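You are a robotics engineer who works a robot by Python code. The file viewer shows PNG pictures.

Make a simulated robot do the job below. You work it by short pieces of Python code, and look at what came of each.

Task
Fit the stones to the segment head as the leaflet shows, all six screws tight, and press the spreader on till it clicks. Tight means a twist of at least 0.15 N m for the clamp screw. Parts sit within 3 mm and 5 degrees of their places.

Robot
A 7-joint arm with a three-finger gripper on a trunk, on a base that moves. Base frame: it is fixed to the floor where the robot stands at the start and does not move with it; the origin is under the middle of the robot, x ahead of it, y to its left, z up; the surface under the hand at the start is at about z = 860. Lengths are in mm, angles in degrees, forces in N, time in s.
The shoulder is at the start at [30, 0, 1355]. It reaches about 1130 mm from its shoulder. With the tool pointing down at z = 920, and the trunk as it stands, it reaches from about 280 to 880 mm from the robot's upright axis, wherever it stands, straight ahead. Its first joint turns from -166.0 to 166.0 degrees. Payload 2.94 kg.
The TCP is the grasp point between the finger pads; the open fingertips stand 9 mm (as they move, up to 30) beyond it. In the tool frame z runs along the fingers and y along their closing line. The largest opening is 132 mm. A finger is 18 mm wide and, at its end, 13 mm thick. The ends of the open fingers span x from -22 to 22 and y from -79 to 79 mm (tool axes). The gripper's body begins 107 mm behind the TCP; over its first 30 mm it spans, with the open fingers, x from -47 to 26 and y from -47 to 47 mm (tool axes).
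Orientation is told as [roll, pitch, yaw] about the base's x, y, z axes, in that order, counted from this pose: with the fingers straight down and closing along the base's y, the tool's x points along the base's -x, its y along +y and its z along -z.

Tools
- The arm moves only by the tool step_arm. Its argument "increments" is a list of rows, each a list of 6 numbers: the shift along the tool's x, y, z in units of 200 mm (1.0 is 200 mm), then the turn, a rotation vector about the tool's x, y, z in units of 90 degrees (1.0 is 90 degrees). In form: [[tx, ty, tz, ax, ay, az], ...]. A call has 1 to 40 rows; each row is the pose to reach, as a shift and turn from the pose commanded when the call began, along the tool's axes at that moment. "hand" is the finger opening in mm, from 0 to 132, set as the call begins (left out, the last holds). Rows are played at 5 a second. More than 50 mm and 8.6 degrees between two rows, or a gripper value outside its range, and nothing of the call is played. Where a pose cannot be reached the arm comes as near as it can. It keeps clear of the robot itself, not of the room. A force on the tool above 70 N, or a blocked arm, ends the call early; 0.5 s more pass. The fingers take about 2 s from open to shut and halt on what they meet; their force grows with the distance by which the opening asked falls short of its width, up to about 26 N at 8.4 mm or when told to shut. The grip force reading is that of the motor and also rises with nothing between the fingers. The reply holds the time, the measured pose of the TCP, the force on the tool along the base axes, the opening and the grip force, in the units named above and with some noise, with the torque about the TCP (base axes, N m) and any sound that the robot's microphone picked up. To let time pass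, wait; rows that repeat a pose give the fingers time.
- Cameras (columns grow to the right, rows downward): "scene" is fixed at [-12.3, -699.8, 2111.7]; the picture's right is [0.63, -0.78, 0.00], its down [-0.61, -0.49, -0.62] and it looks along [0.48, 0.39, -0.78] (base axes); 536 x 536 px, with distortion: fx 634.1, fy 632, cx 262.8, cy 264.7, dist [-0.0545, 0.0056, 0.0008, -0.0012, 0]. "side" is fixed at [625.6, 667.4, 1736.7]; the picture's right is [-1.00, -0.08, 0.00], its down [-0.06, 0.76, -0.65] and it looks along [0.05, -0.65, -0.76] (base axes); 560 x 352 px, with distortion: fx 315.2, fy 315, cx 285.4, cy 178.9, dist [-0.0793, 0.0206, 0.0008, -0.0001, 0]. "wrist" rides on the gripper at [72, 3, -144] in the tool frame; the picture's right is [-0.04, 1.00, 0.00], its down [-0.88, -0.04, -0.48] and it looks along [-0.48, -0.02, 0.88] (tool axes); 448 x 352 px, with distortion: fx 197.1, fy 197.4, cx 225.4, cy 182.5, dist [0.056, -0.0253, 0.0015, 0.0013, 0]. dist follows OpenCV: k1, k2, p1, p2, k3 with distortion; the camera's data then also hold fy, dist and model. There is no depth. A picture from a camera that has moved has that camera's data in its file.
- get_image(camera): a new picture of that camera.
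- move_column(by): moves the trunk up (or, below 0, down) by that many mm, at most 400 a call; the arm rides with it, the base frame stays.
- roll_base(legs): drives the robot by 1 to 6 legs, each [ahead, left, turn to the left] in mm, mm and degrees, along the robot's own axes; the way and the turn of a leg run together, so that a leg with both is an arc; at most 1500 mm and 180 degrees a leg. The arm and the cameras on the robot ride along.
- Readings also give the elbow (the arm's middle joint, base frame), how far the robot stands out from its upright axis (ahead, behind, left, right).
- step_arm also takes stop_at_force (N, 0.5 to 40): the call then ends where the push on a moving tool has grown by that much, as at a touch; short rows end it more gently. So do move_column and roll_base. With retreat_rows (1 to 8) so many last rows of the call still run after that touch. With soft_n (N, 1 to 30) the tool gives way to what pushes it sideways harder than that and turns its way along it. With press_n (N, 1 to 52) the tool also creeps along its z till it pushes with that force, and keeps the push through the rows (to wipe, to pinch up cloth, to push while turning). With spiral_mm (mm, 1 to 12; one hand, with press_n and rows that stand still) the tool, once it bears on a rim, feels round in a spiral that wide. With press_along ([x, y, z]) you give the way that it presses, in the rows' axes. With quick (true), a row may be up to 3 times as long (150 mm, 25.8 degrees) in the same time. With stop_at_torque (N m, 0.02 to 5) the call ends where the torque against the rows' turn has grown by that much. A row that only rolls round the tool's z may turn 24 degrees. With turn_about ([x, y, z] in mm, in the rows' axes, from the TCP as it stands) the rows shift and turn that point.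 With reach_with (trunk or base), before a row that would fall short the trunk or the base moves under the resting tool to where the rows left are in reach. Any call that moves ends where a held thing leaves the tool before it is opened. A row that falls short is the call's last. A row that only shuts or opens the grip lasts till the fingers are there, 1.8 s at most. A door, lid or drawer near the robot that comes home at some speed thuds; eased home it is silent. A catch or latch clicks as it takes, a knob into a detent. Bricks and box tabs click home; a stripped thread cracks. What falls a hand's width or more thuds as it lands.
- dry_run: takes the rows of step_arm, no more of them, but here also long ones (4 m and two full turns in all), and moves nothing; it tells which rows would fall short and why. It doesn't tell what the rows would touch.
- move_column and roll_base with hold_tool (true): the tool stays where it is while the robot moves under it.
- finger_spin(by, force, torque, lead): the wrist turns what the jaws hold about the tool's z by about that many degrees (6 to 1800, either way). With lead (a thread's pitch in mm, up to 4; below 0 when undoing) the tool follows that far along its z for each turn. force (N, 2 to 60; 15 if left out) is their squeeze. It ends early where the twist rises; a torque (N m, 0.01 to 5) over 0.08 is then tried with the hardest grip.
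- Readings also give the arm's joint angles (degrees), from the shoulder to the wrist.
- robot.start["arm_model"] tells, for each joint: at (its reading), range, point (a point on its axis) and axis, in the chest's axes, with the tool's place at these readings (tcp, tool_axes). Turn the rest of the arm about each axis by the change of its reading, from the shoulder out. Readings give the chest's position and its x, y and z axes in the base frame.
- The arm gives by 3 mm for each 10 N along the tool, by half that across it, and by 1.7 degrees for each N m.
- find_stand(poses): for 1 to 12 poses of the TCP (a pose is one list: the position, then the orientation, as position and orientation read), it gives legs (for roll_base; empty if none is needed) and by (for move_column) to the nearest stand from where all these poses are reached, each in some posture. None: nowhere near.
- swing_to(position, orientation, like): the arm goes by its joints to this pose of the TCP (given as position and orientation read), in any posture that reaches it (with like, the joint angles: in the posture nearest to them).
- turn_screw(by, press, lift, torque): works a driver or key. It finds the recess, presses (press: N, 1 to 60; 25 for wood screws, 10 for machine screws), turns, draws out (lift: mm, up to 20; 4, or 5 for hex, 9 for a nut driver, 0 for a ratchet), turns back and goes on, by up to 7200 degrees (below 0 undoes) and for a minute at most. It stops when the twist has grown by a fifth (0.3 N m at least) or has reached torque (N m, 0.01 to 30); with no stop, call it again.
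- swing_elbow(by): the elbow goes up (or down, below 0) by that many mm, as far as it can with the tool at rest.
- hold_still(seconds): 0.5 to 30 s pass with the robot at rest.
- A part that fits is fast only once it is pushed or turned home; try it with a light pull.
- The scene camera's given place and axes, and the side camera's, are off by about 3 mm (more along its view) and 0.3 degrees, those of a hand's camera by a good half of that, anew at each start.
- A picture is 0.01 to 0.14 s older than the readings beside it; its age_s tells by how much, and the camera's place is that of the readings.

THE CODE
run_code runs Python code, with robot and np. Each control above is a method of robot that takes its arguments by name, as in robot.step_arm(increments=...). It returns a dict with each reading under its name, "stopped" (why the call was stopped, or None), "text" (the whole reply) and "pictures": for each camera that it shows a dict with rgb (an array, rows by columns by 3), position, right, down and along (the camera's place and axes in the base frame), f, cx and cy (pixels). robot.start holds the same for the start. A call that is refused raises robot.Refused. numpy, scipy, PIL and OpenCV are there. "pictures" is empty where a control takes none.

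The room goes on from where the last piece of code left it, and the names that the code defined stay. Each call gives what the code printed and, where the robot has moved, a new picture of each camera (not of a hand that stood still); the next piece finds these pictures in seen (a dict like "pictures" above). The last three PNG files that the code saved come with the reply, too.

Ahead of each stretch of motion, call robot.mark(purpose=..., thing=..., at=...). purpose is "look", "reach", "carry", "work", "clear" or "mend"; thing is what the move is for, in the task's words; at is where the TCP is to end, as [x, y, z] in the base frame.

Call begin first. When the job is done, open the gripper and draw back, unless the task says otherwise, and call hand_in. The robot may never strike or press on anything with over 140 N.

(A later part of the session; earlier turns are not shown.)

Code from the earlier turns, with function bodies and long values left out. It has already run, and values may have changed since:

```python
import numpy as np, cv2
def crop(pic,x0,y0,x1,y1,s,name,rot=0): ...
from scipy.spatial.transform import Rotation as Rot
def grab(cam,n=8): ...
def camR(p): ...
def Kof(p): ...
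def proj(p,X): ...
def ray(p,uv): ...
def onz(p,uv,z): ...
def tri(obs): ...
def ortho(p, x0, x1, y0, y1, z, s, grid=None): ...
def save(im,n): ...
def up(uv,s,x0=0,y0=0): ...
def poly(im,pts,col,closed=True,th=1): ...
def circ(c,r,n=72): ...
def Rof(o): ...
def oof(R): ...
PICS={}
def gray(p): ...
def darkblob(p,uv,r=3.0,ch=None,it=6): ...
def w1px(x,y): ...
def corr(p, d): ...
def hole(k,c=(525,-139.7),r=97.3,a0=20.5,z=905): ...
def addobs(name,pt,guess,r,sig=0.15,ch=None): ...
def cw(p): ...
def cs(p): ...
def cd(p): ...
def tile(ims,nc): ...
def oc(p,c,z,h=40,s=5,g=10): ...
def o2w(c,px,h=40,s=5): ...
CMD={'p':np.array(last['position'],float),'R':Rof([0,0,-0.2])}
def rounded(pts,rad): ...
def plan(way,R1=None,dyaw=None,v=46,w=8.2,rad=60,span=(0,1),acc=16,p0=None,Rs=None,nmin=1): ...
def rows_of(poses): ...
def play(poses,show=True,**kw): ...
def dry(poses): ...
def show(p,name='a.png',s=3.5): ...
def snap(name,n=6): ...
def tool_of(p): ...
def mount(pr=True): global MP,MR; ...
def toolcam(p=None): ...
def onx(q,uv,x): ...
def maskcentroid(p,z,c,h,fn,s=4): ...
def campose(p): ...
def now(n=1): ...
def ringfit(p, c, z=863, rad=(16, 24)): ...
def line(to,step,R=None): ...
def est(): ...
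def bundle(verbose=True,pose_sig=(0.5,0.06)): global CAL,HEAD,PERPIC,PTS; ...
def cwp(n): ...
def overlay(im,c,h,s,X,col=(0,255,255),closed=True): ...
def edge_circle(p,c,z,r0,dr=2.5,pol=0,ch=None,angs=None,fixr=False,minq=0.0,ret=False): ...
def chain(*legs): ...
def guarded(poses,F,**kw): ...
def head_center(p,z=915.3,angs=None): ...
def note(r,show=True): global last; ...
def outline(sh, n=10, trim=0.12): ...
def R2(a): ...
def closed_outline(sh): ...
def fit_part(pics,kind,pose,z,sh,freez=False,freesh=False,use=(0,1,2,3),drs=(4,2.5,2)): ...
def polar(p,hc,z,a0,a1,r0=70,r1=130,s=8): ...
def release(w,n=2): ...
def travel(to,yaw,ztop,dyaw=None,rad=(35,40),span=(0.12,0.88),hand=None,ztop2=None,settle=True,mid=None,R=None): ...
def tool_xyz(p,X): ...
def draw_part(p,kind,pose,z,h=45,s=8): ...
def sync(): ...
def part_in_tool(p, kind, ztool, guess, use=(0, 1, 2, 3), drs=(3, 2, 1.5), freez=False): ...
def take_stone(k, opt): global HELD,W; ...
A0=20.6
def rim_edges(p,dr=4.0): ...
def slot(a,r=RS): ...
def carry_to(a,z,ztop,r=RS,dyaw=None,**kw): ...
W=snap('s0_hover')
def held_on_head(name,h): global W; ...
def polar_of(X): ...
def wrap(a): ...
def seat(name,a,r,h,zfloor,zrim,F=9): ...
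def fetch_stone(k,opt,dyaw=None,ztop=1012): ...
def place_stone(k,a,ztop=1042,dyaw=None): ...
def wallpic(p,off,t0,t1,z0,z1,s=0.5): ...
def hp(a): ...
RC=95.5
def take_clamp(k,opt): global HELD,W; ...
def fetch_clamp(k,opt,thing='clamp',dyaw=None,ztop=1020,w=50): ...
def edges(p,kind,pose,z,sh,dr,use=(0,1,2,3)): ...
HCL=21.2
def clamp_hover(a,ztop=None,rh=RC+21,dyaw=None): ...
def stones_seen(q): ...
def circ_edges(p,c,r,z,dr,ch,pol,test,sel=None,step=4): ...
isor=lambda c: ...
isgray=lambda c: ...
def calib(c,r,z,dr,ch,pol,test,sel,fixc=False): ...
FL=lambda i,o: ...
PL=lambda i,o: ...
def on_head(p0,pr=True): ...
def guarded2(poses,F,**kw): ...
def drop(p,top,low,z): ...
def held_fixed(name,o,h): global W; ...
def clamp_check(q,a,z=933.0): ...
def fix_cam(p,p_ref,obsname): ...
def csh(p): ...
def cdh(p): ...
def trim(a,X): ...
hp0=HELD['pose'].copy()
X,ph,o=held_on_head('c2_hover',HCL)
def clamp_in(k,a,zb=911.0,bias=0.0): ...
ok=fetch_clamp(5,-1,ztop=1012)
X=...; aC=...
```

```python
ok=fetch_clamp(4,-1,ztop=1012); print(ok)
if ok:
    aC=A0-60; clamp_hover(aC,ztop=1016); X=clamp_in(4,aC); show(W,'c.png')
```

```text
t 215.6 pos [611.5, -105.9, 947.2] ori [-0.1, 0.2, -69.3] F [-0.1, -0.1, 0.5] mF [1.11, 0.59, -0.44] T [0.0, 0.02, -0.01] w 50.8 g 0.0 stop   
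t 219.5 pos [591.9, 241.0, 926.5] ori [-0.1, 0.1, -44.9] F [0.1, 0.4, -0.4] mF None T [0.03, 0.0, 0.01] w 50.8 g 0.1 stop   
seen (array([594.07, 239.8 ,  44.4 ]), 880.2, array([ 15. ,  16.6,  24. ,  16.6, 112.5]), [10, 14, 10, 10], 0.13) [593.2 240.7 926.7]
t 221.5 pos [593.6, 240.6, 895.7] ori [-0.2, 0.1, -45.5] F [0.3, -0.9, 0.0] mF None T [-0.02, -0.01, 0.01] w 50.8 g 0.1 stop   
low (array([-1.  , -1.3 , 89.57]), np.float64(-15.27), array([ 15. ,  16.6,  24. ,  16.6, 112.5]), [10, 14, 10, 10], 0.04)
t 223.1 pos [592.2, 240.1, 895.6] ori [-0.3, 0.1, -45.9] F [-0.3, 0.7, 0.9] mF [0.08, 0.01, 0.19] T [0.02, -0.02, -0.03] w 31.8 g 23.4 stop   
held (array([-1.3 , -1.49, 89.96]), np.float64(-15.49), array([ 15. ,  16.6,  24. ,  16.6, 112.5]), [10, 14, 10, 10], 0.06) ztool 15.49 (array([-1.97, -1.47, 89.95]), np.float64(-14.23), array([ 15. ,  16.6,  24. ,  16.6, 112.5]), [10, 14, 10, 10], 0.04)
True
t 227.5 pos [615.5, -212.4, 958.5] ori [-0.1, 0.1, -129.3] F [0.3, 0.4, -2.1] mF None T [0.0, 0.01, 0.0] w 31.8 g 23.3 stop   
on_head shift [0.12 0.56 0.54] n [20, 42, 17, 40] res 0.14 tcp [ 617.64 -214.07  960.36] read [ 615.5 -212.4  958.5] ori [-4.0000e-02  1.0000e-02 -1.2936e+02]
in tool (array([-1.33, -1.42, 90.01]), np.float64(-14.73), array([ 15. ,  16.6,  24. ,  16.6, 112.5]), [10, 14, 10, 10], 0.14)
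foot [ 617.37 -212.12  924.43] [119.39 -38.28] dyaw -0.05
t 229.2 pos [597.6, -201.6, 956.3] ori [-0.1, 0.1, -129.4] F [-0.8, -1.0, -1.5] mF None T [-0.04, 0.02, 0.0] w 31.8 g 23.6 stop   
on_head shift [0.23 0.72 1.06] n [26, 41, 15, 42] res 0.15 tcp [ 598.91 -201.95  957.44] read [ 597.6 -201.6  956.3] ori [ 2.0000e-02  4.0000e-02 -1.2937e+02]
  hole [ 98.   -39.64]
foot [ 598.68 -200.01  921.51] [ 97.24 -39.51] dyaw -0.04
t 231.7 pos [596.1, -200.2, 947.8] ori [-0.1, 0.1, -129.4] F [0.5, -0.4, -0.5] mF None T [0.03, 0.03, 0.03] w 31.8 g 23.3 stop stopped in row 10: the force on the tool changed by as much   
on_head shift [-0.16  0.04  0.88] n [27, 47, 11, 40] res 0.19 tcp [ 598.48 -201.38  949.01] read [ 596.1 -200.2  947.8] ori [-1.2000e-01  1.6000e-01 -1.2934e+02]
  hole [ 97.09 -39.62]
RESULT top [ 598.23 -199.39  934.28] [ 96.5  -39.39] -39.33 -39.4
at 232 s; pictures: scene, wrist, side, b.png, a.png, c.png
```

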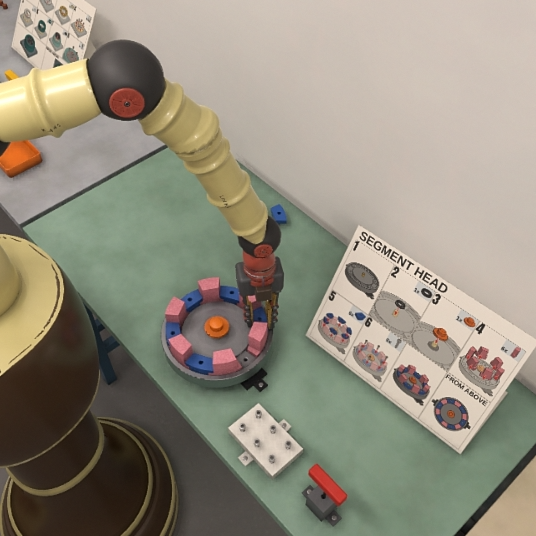

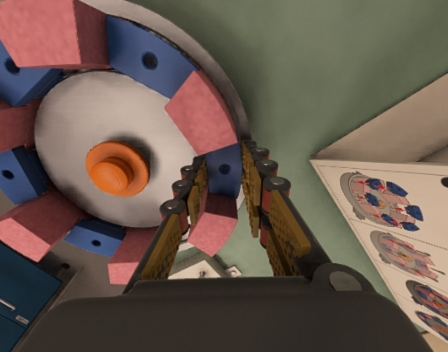

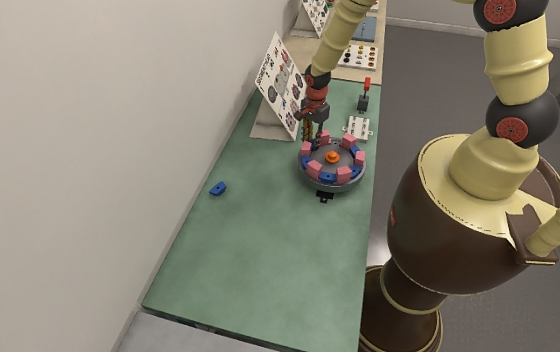

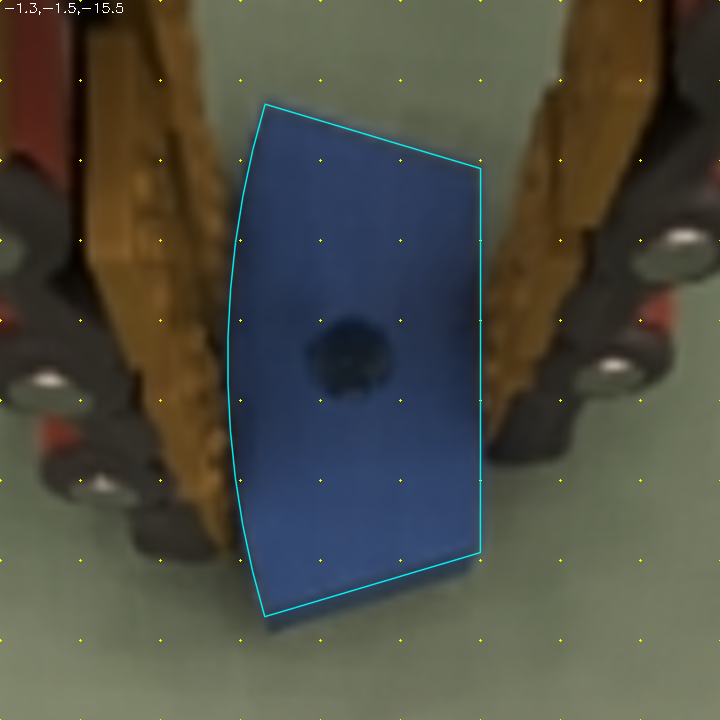

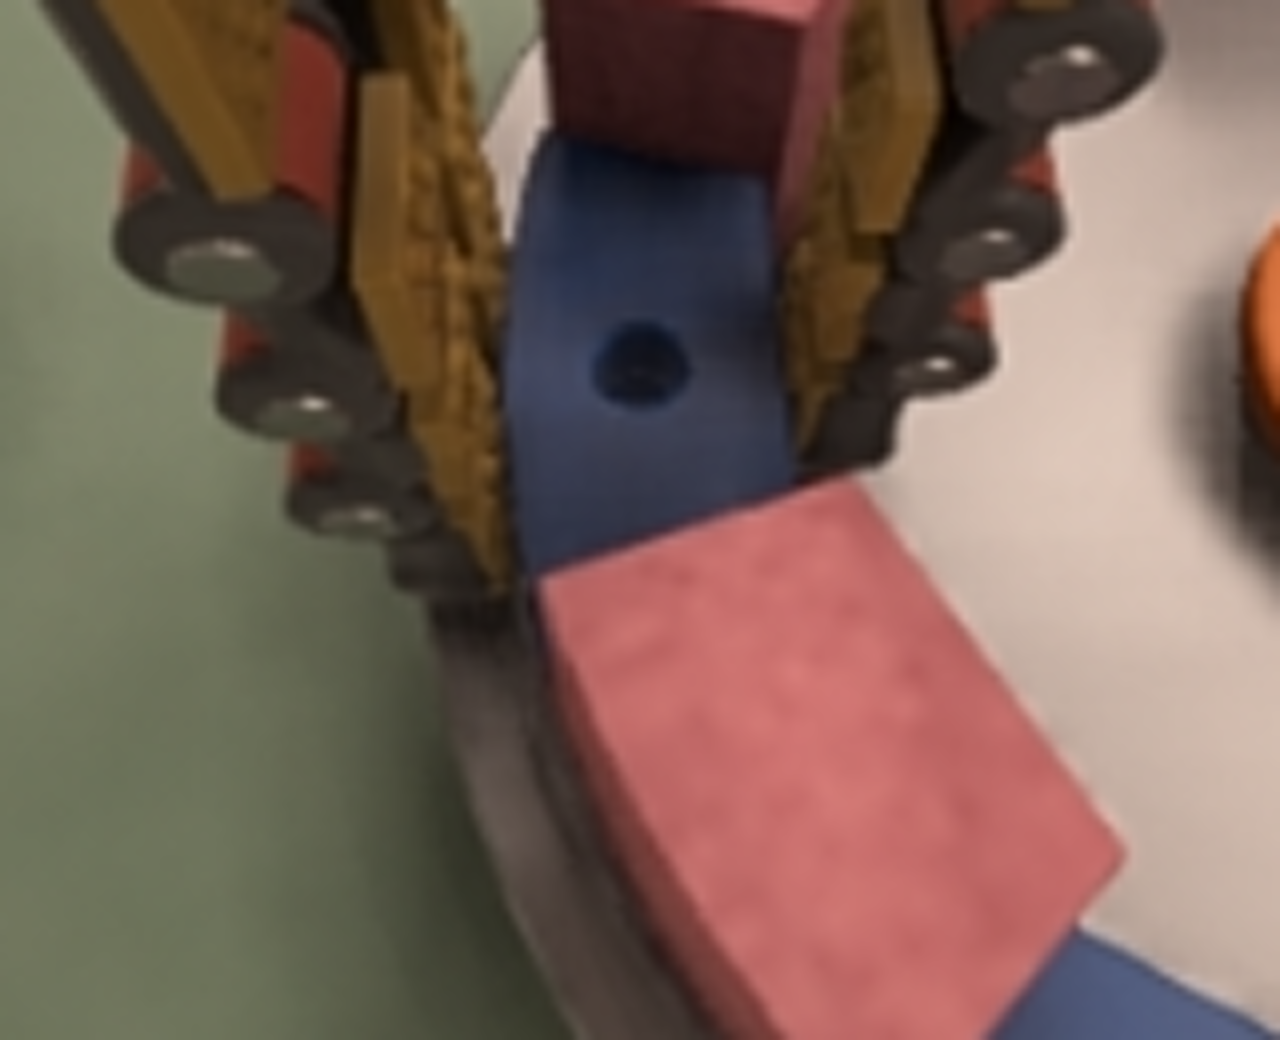

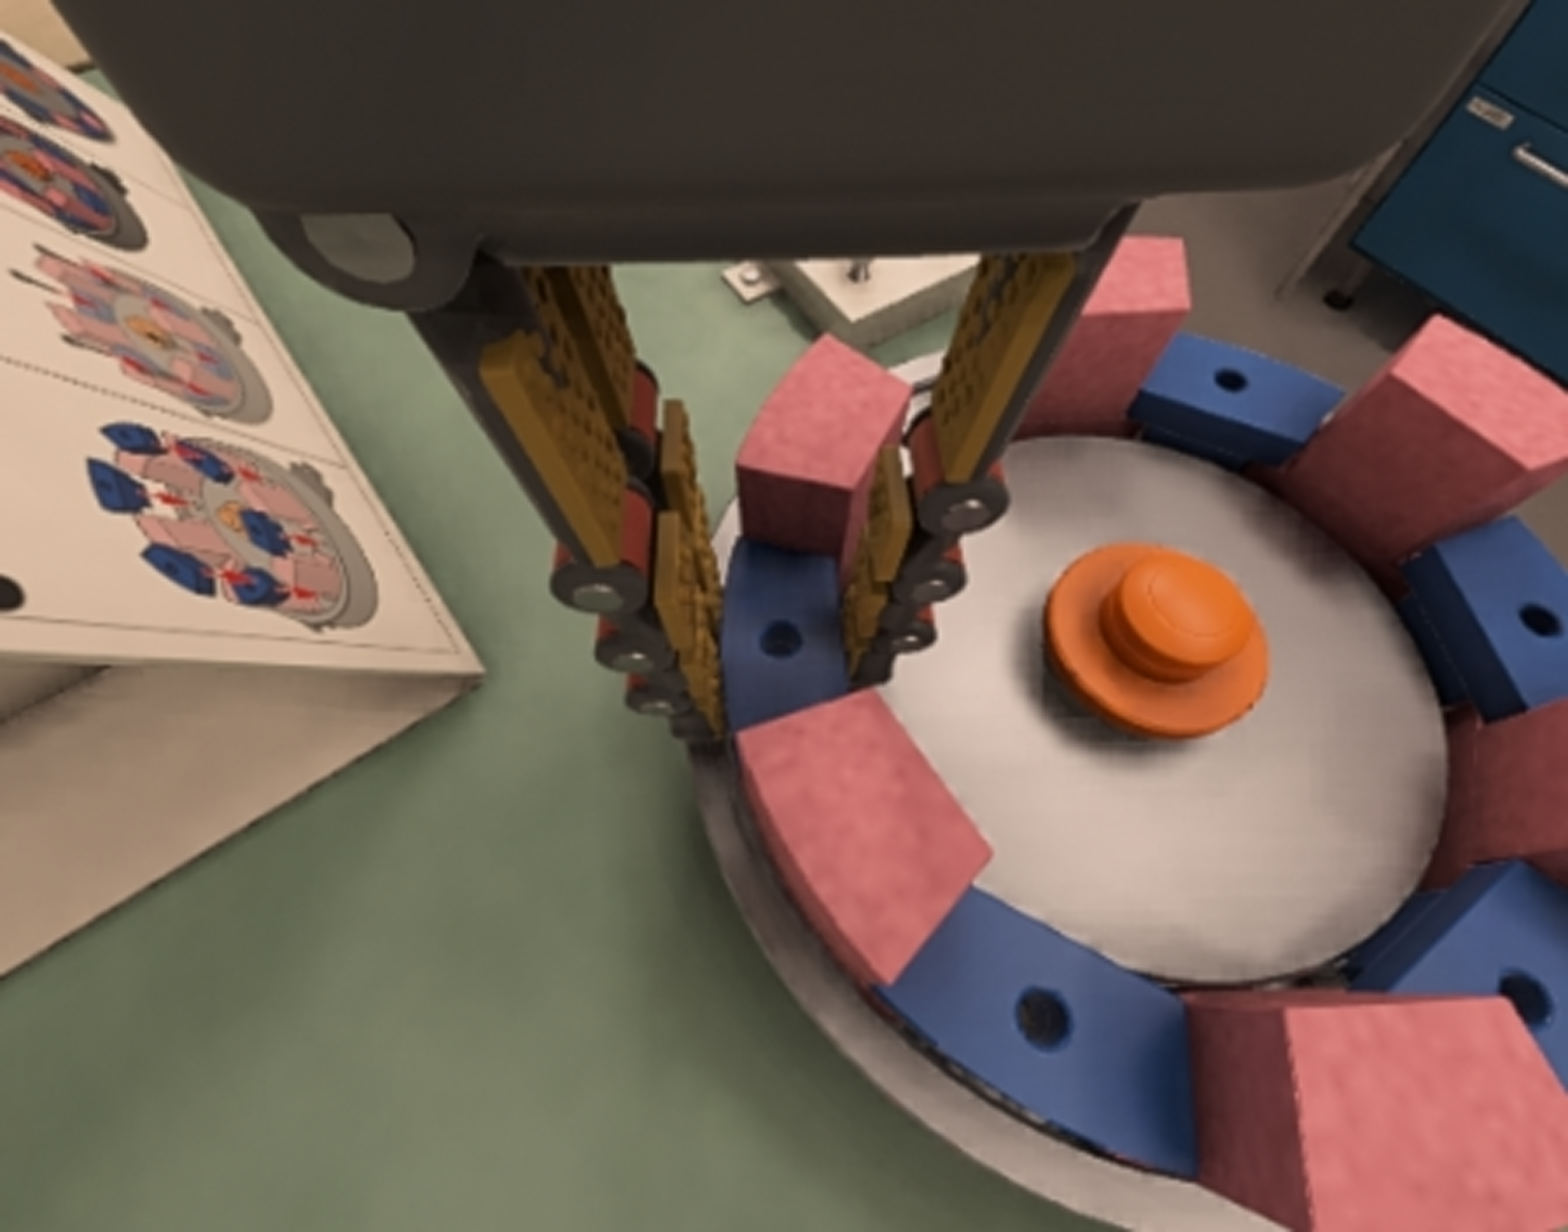

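```python
ok=fetch_clamp(1,-1,ztop=1012); print(ok)
if ok:
    aC=A0-120; clamp_hover(aC,ztop=1016); X=clamp_in(1,aC); show(W,'c.png'); print(last['joint angles'])
```

```text
t 233.3 pos [595.8, -199.7, 948.0] ori [-0.2, 0.1, -129.4] F [-0.1, 0.5, 0.1] mF [0.18, -0.24, 0.0] T [-0.02, 0.04, -0.03] w 50.4 g 0.0 stop   
t 237.2 pos [914.9, -5.5, 923.2] ori [-0.2, 0.1, -125.3] F [-0.1, -0.1, 0.1] mF None T [0.03, -0.01, -0.03] w 50.4 g 0.0 stop   
seen (array([919.54,  -6.78, -35.09]), 880.2, array([ 15. ,  16.6,  24. ,  16.6, 112.5]), [10, 14, 10, 10], 0.08) [917.8  -6.8 924.5]
t 239.3 pos [919.6, -5.9, 896.9] ori [-0.2, 0.1, -125.3] F [0.1, 0.4, -0.9] mF None T [-0.01, 0.0, -0.02] w 50.4 g 0.2 stop   
low (array([-1.22, -2.99, 90.16]), np.float64(-16.93), array([ 15. ,  16.6,  24. ,  16.6, 112.5]), [10, 14, 10, 10], 0.1)
t 240.9 pos [919.8, -5.8, 897.0] ori [-0.3, 0.0, -124.9] F [-1.1, -0.4, 0.3] mF [-0.3, -0.15, 0.19] T [0.03, 0.05, 0.01] w 31.6 g 23.3 stop   
held (array([-1.36, -1.48, 89.71]), np.float64(-17.03), array([ 15. ,  16.6,  24. ,  16.6, 112.5]), [10, 14, 10, 10], 0.07) ztool 17.03 (array([-2.  , -1.52, 89.66]), np.float64(-16.29), array([ 15. ,  16.6,  24. ,  16.6, 112.5]), [10, 14, 10, 10], 0.04)
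True
t 245.4 pos [503.3, -252.2, 961.4] ori [-0.2, -0.3, 171.1] F [0.2, 0.1, -3.2] mF None T [0.02, 0.02, -0.01] w 31.6 g 23.4 stop   
on_head shift [-0.13  1.25  0.08] n [14, 39, 15, 45] res 0.14 tcp [ 504.03 -253.52  962.  ] read [ 503.3 -252.2  961.4] ori [-1.7000e-01 -3.8000e-01  1.7116e+02]
in tool (array([-0.78, -1.34, 89.44]), np.float64(-17.96), array([ 15. ,  16.6,  24. ,  16.6, 112.5]), [10, 13, 10, 10], 0.14)
foot [ 504.77 -252.16  922.84] [115.57 -99.4 ] dyaw 0.0
t 246.9 pos [505.2, -233.8, 962.0] ori [-0.2, -0.3, 171.1] F [1.0, 0.2, -2.4] mF None T [-0.01, 0.01, 0.0] w 31.6 g 23.4 stop   
on_head shift [-0.51  0.47  1.75] n [22, 39, 12, 42] res 0.13 tcp [ 506.02 -235.86  963.5 ] read [ 505.2 -233.8  962. ] ori [-2.0000e-02 -3.3000e-01  1.7104e+02]
  hole [ 99.12 -99.87]
foot [ 506.77 -234.61  924.34] [ 97.92 -99.92] dyaw 0.12
t 249.7 pos [506.2, -232.1, 950.9] ori [-0.2, -0.3, 171.1] F [-1.5, 0.4, -0.2] mF None T [0.05, -0.01, 0.0] w 31.6 g 23.7 stop stopped in row 11: the force on the tool changed by as much   
on_head shift [ 0.4   1.62 -0.33] n [20, 35, 16, 39] res 0.14 tcp [ 507.5  -233.8   951.54] read [ 506.2 -232.1  950.9] ori [-9.000e-02 -3.500e-01  1.711e+02]
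  hole [ 96.81 -99.23]
RESULT top [ 508.38 -232.56  933.58] [ 95.64 -99.19] 260.54 -99.4
[49.1, 26.8, 41.4, 93.9, 0.2, 18.1, 139.4]
at 250 s; pictures: scene, wrist, side, b.png, a.png, c.png
```

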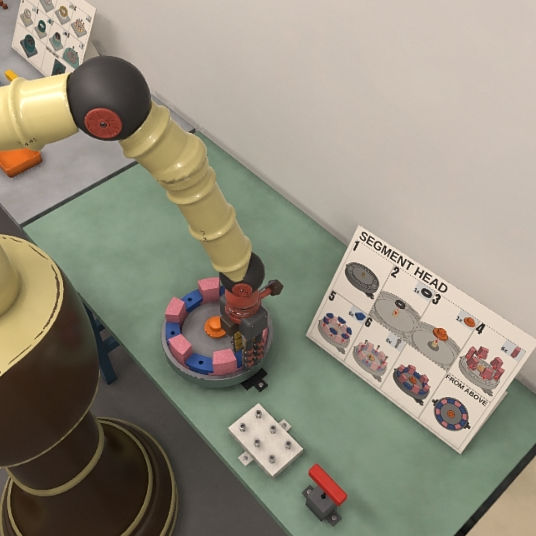

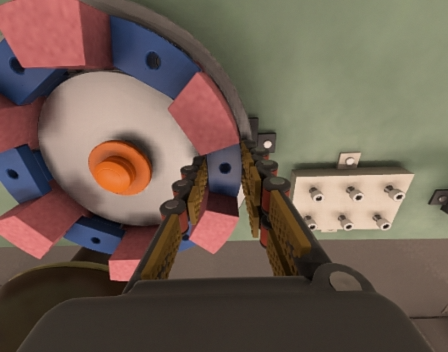

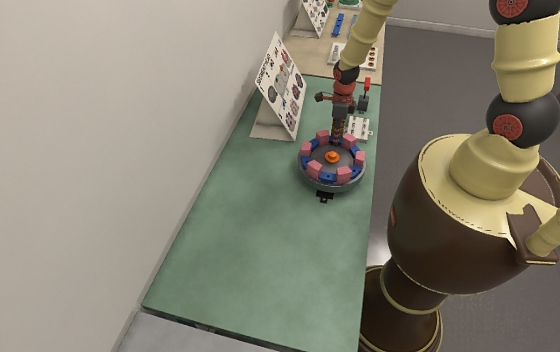

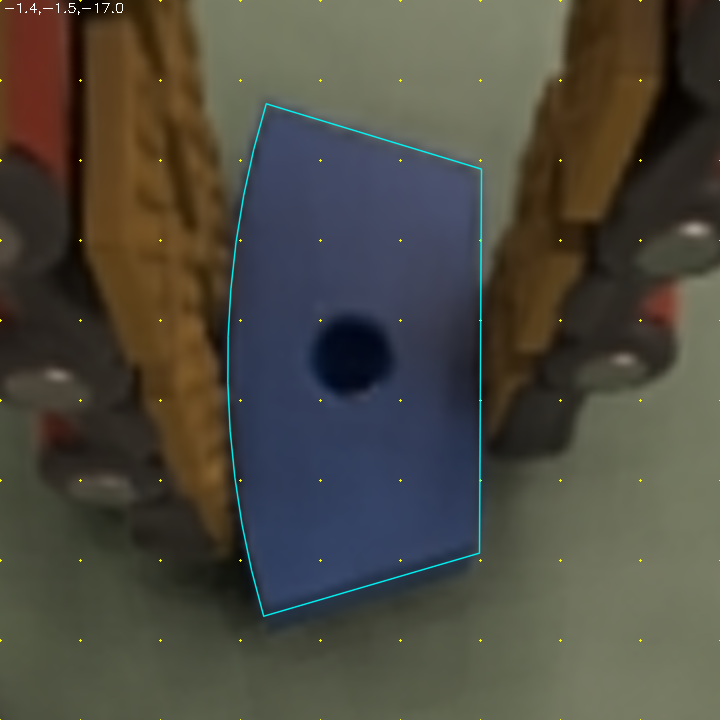

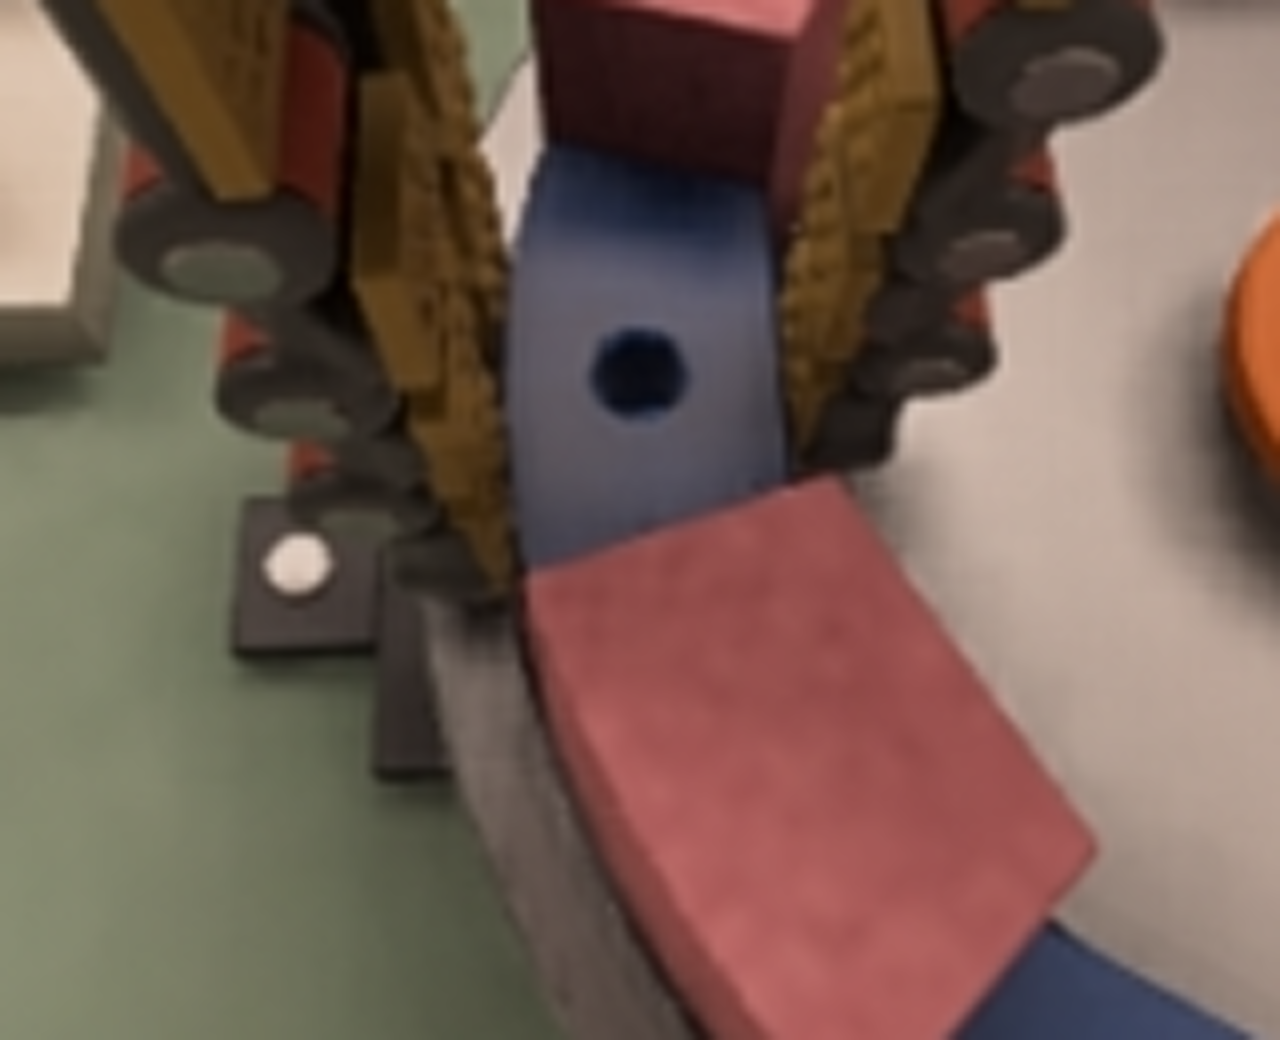

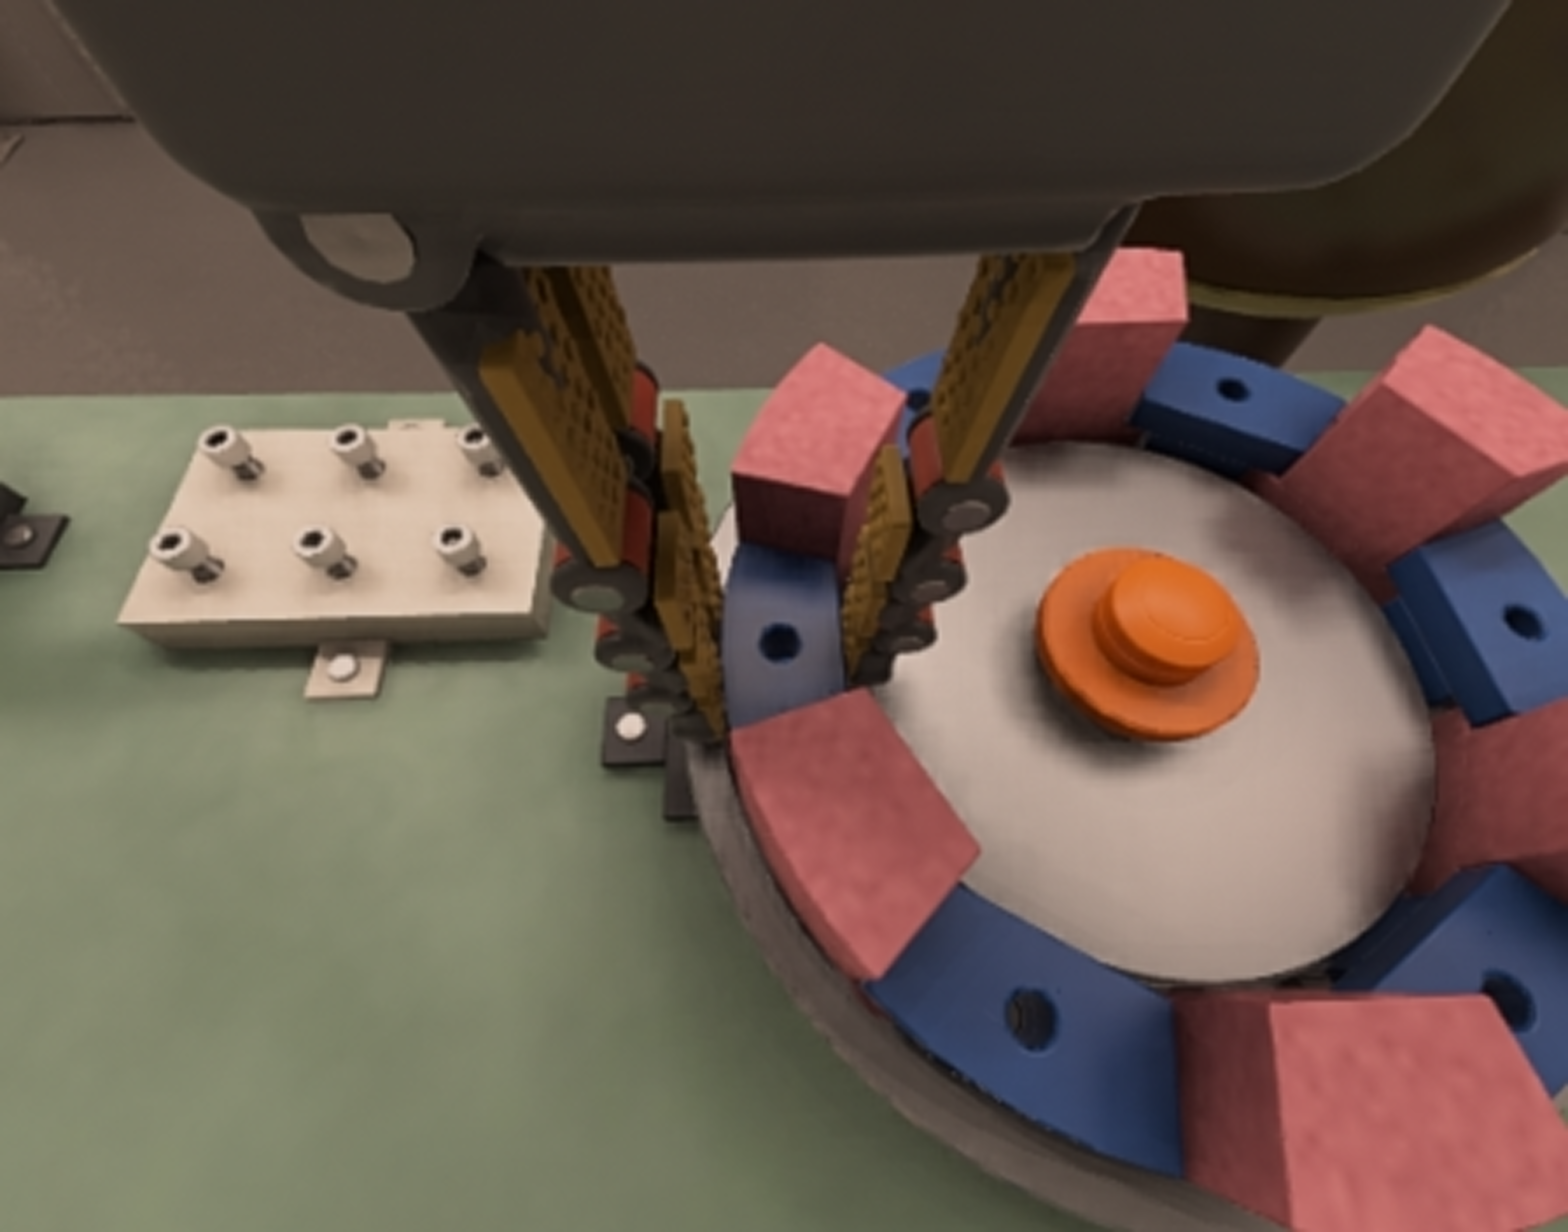

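```python
qa=on_head(PICS['c1_seat'],False)[0]; qb=on_head(PICS['s0_seat'],False)[0]; qh=on_head(PICS['c1_hover'],False)[0]; qs2=on_head(PICS['s0_seat2'],False)[0]
A=[(453,537),(313,540),(171,543),(473,435),(346,436),(218,438)]
B=[(1069,565),(1157,511),(1236,460),(1159,655),(1250,595),(1332,540)]
SCR=[]
for a_,b_ in zip(A,B):
    ua=darkblob(PICS['c1_seat'],w1px(*a_),3.8); ub=darkblob(PICS['s0_seat'],w1px(*b_),3.8)
    X,res=tri([(qa,ua),(qb,ub)]); SCR.append(X); print(X.round(2),res)
for a_,b_ in [((118,623),(1214,434)),((533,612),(974,577))]: print('rack',tri([(qa,w1px(*a_)),(qb,w1px(*b_))]))
SCR=np.array(SCR); zt=SCR[:,2].mean()
save(tile([oc(q_,SCR[k],zt,22,11,22) for q_ in (qa,qs2,cwp('rolled')) for k in (0,1,4)],3),'a.png')
crop(PICS['c1_seat'],290,165,420,240,12,'b.png',2)
crop(PICS['s0_seat2'],45,130,175,240,11,'c.png',2)
```

```text
[ 432.24 -331.46  899.09] [array([-0.44, -0.18]), array([-0.36,  0.21])]
[ 424.78 -376.24  898.41] [array([-0.59, -0.24]), array([-0.43,  0.28])]
[ 417.68 -420.62  898.8 ] [array([-0.82, -0.31]), array([-0.54,  0.38])]
[ 389.29 -321.37  901.97] [array([0.22, 0.11]), array([ 0.23, -0.11])]
[ 381.34 -368.86  898.76] [array([-0.55, -0.27]), array([-0.52,  0.29])]
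[ 374.05 -413.43  898.78] [array([-0.7 , -0.34]), array([-0.6 ,  0.36])]
rack (array([ 433.3781693 , -447.27968304,  880.14647625]), [array([-0.43, -0.14]), array([-0.25,  0.19])])
rack (array([ 455.783247  , -311.61740389,  880.53102584]), [array([0.28, 0.1 ]), array([ 0.23, -0.12])])
at 250 s; pictures: a.png, b.png, c.png
```

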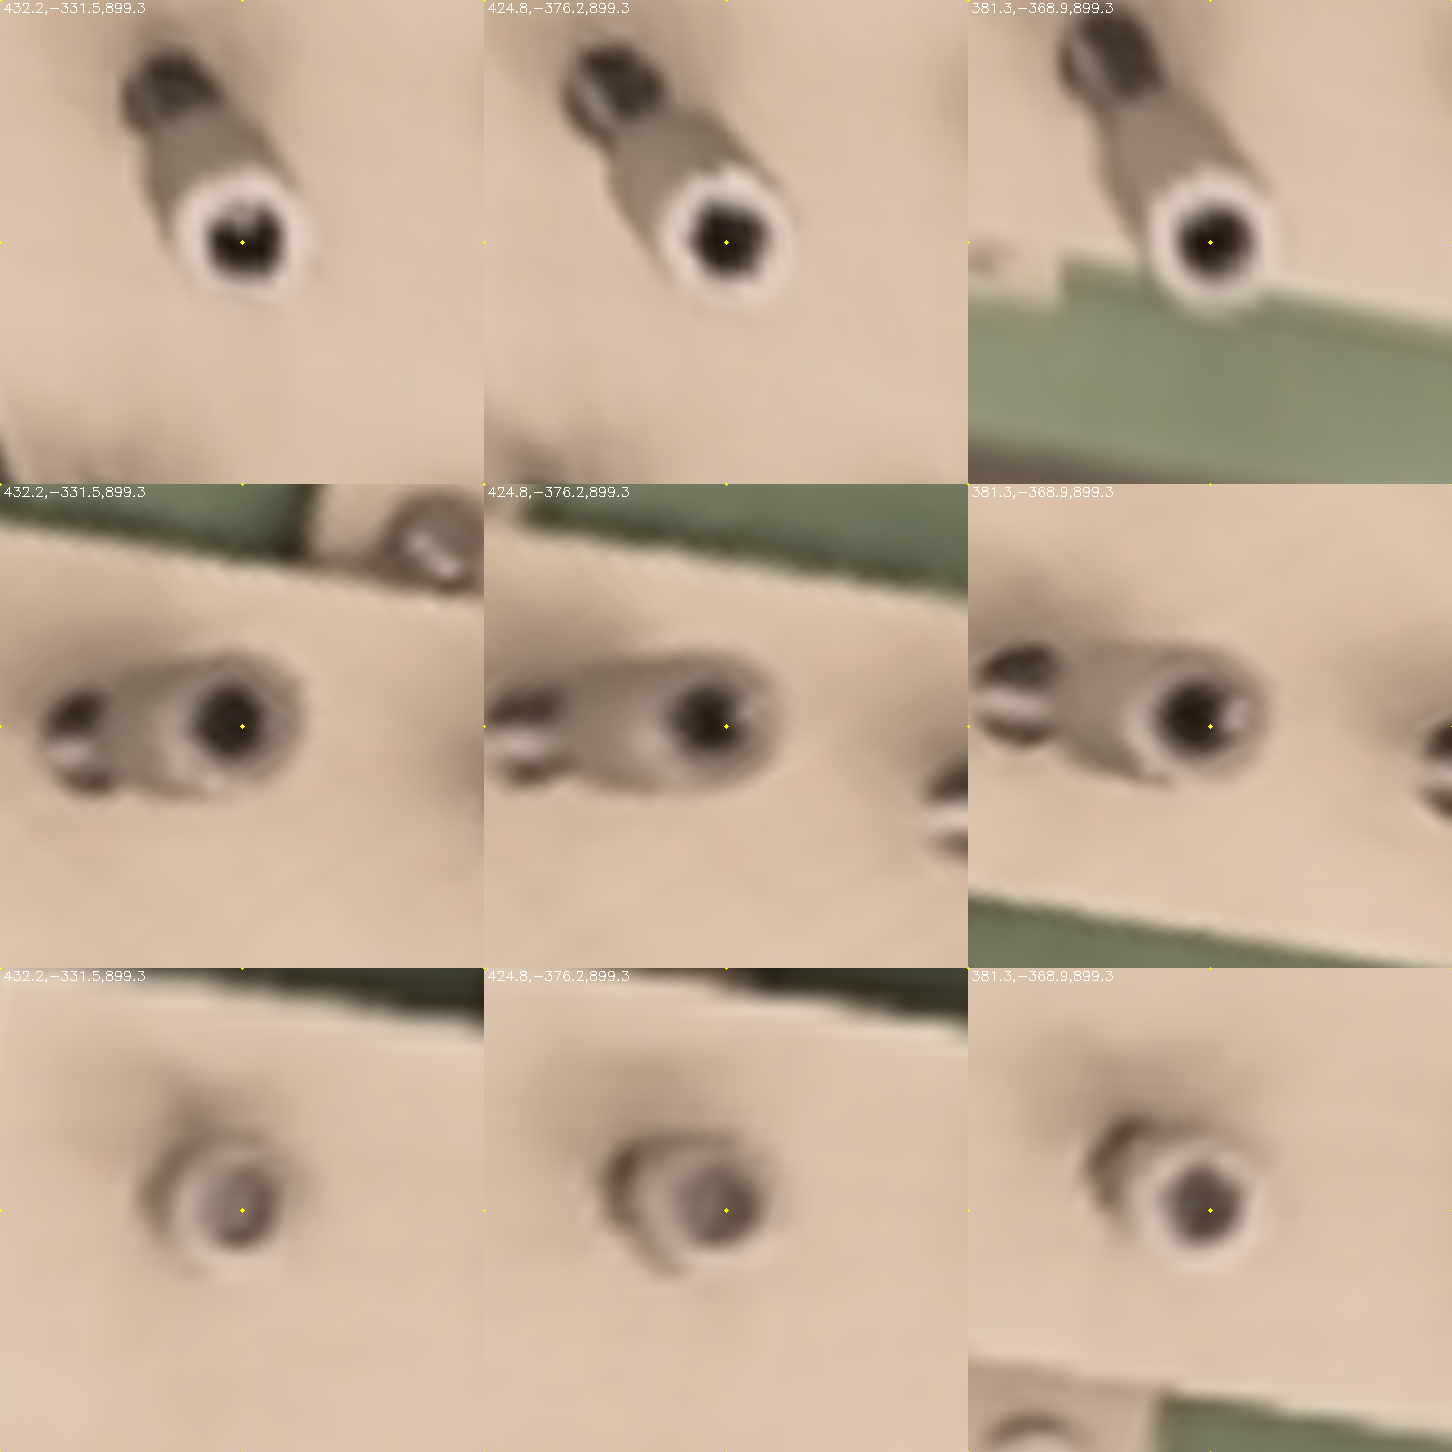

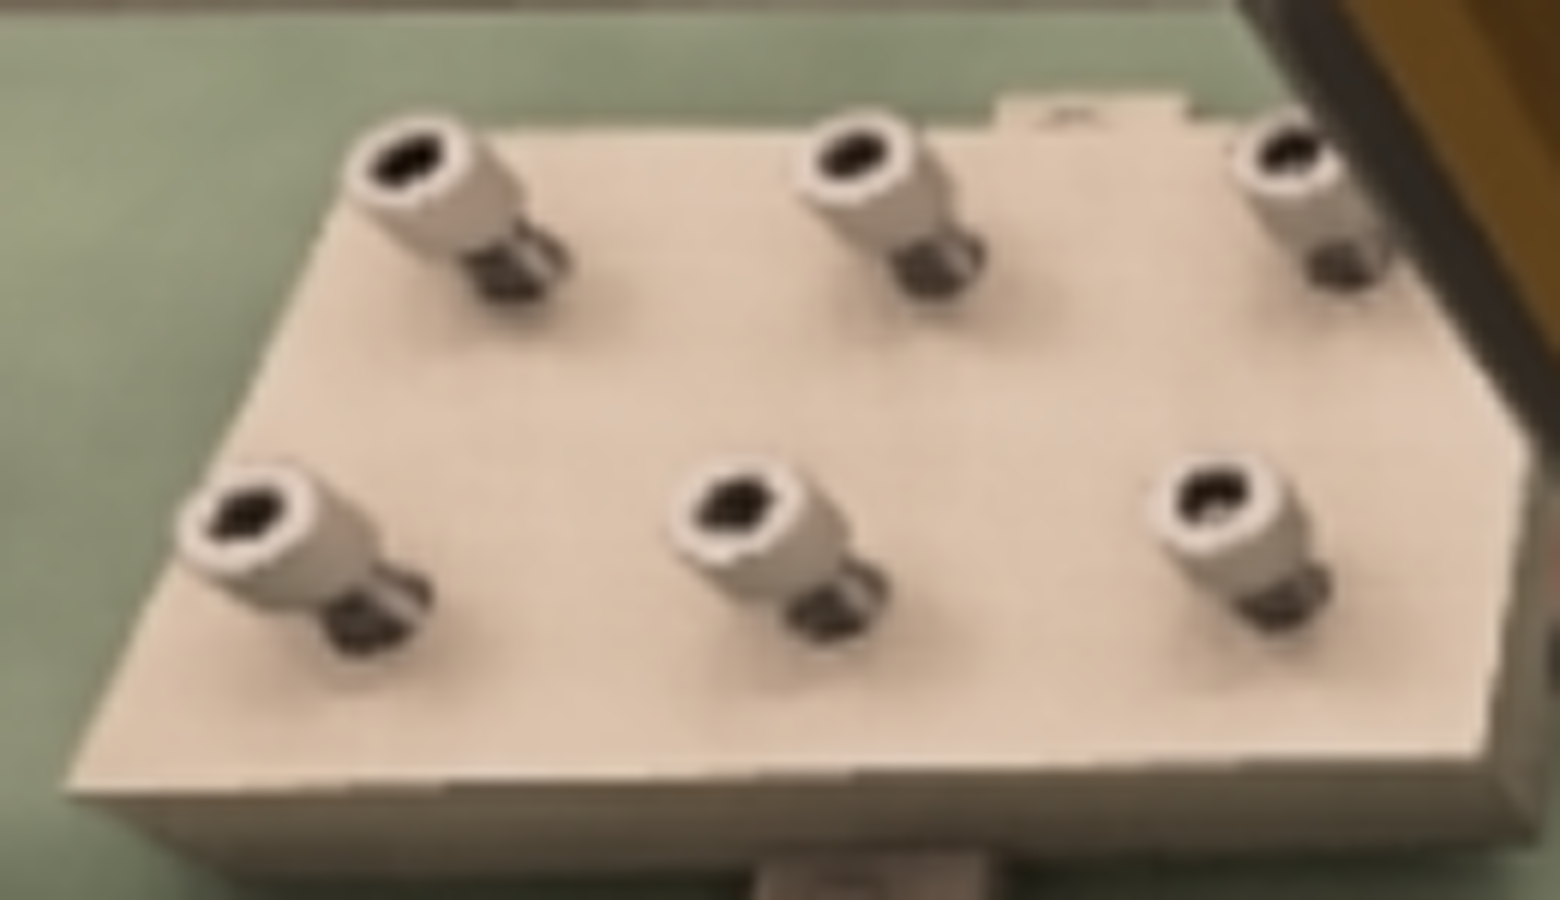

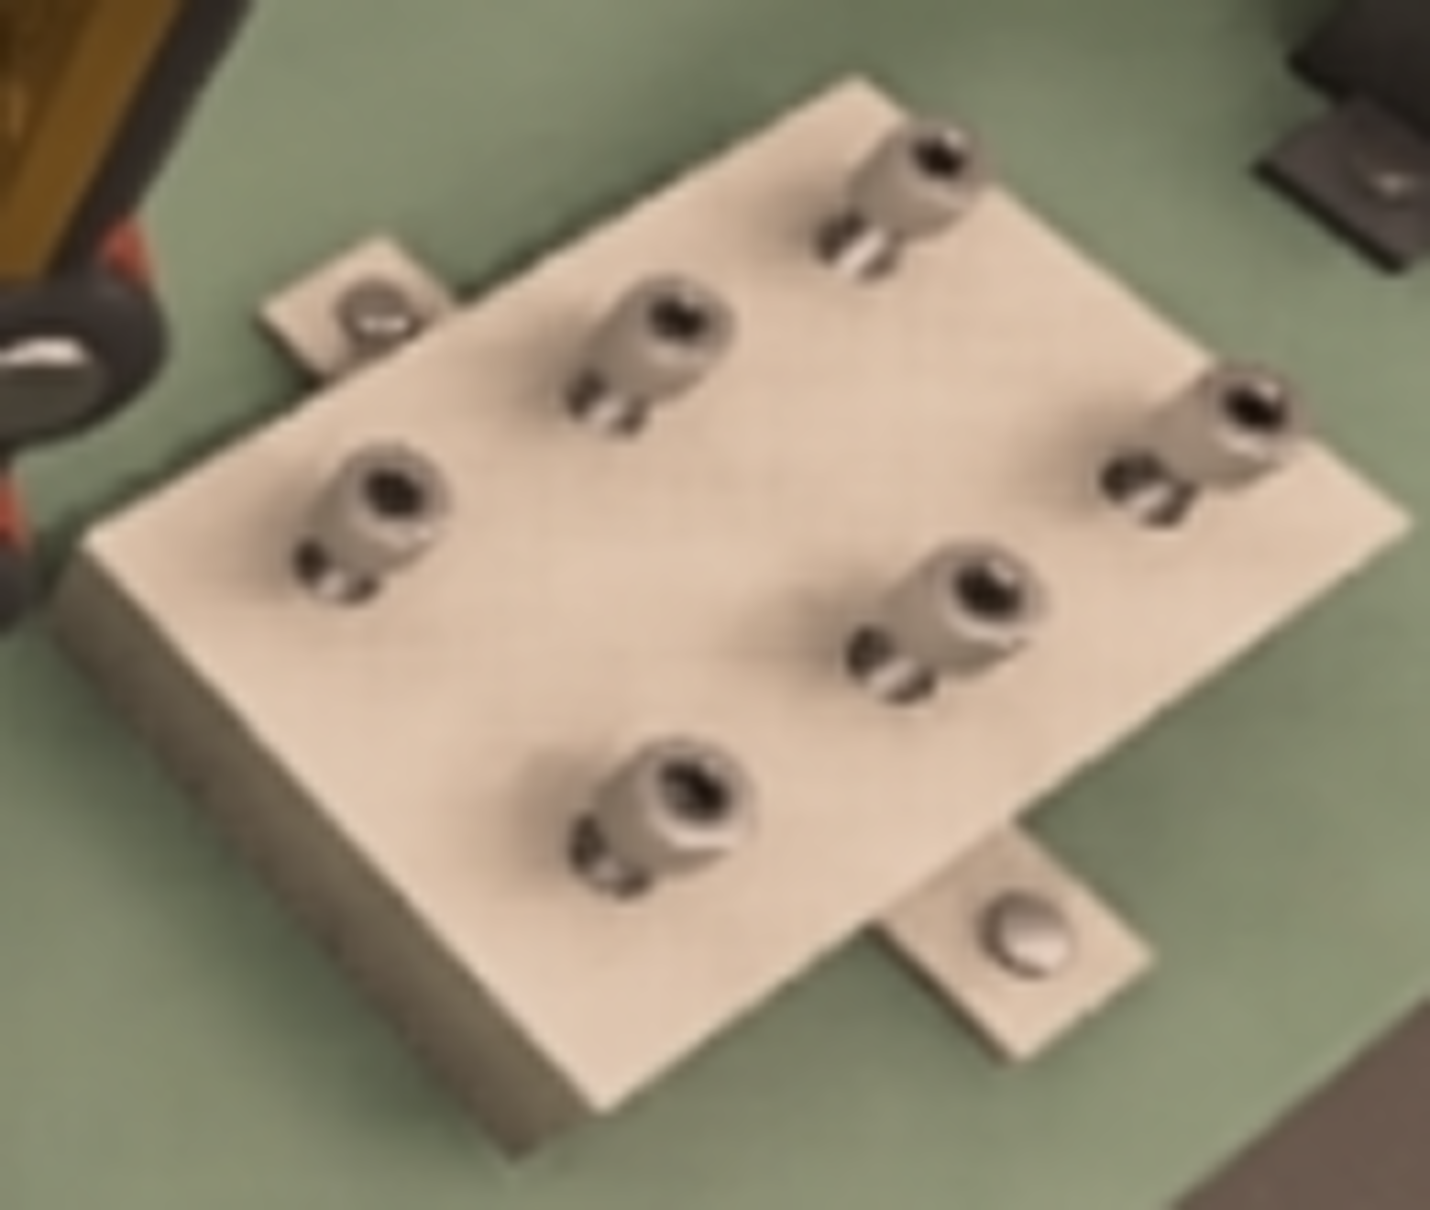

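```python
SCR=np.array([[432.4,-331.2],[425.0,-375.8],[417.7,-420.3],[388.9,-324.1],[381.6,-368.6],[374.2,-413.2]]); ZSC=899.0
q=toolcam()
for w,u,u2 in [(132,(497,718),(130,520)),(58,(671,739),(510,598)),(51.5,(683,738),(531,597)),(39.2,(707,738),(572,597)),(31.6,(722,736),(597,596)),(29,(727,735),(604,595))]:
    print(w,onx(q,w1px(*u),21).round(1),onx(q,w1px(*u2),22).round(1))
S=grab('scene',12); D=grab('side',12)
ims=[]
for z in (975,985,995):
    ims+= [oc(p_,(365,-535),z,70,3.5,10) for p_ in (csh(S),cwp('start'),cdh(D))]
save(tile(ims,3),'a.png')
crop(S,290,450,360,536,12,'b.png'); crop(D,345,65,390,125,16,'c.png')
```

```text
132 [21.  66.1  8.7] [ 22.   80.8 -74. ]
58 [21.  29.2 31.4] [ 22.   43.1 -50.7]
51.5 [21. 26. 31.] [ 22.   39.8 -50.8]
39.2 [21.  19.8 31.9] [ 22.   33.7 -50.3]
31.6 [21.  15.8 30.7] [ 22.   29.8 -50.4]
29 [21.  14.4 30. ] [ 22.   28.6 -50.6]
at 250 s; pictures: a.png, b.png, c.png
```

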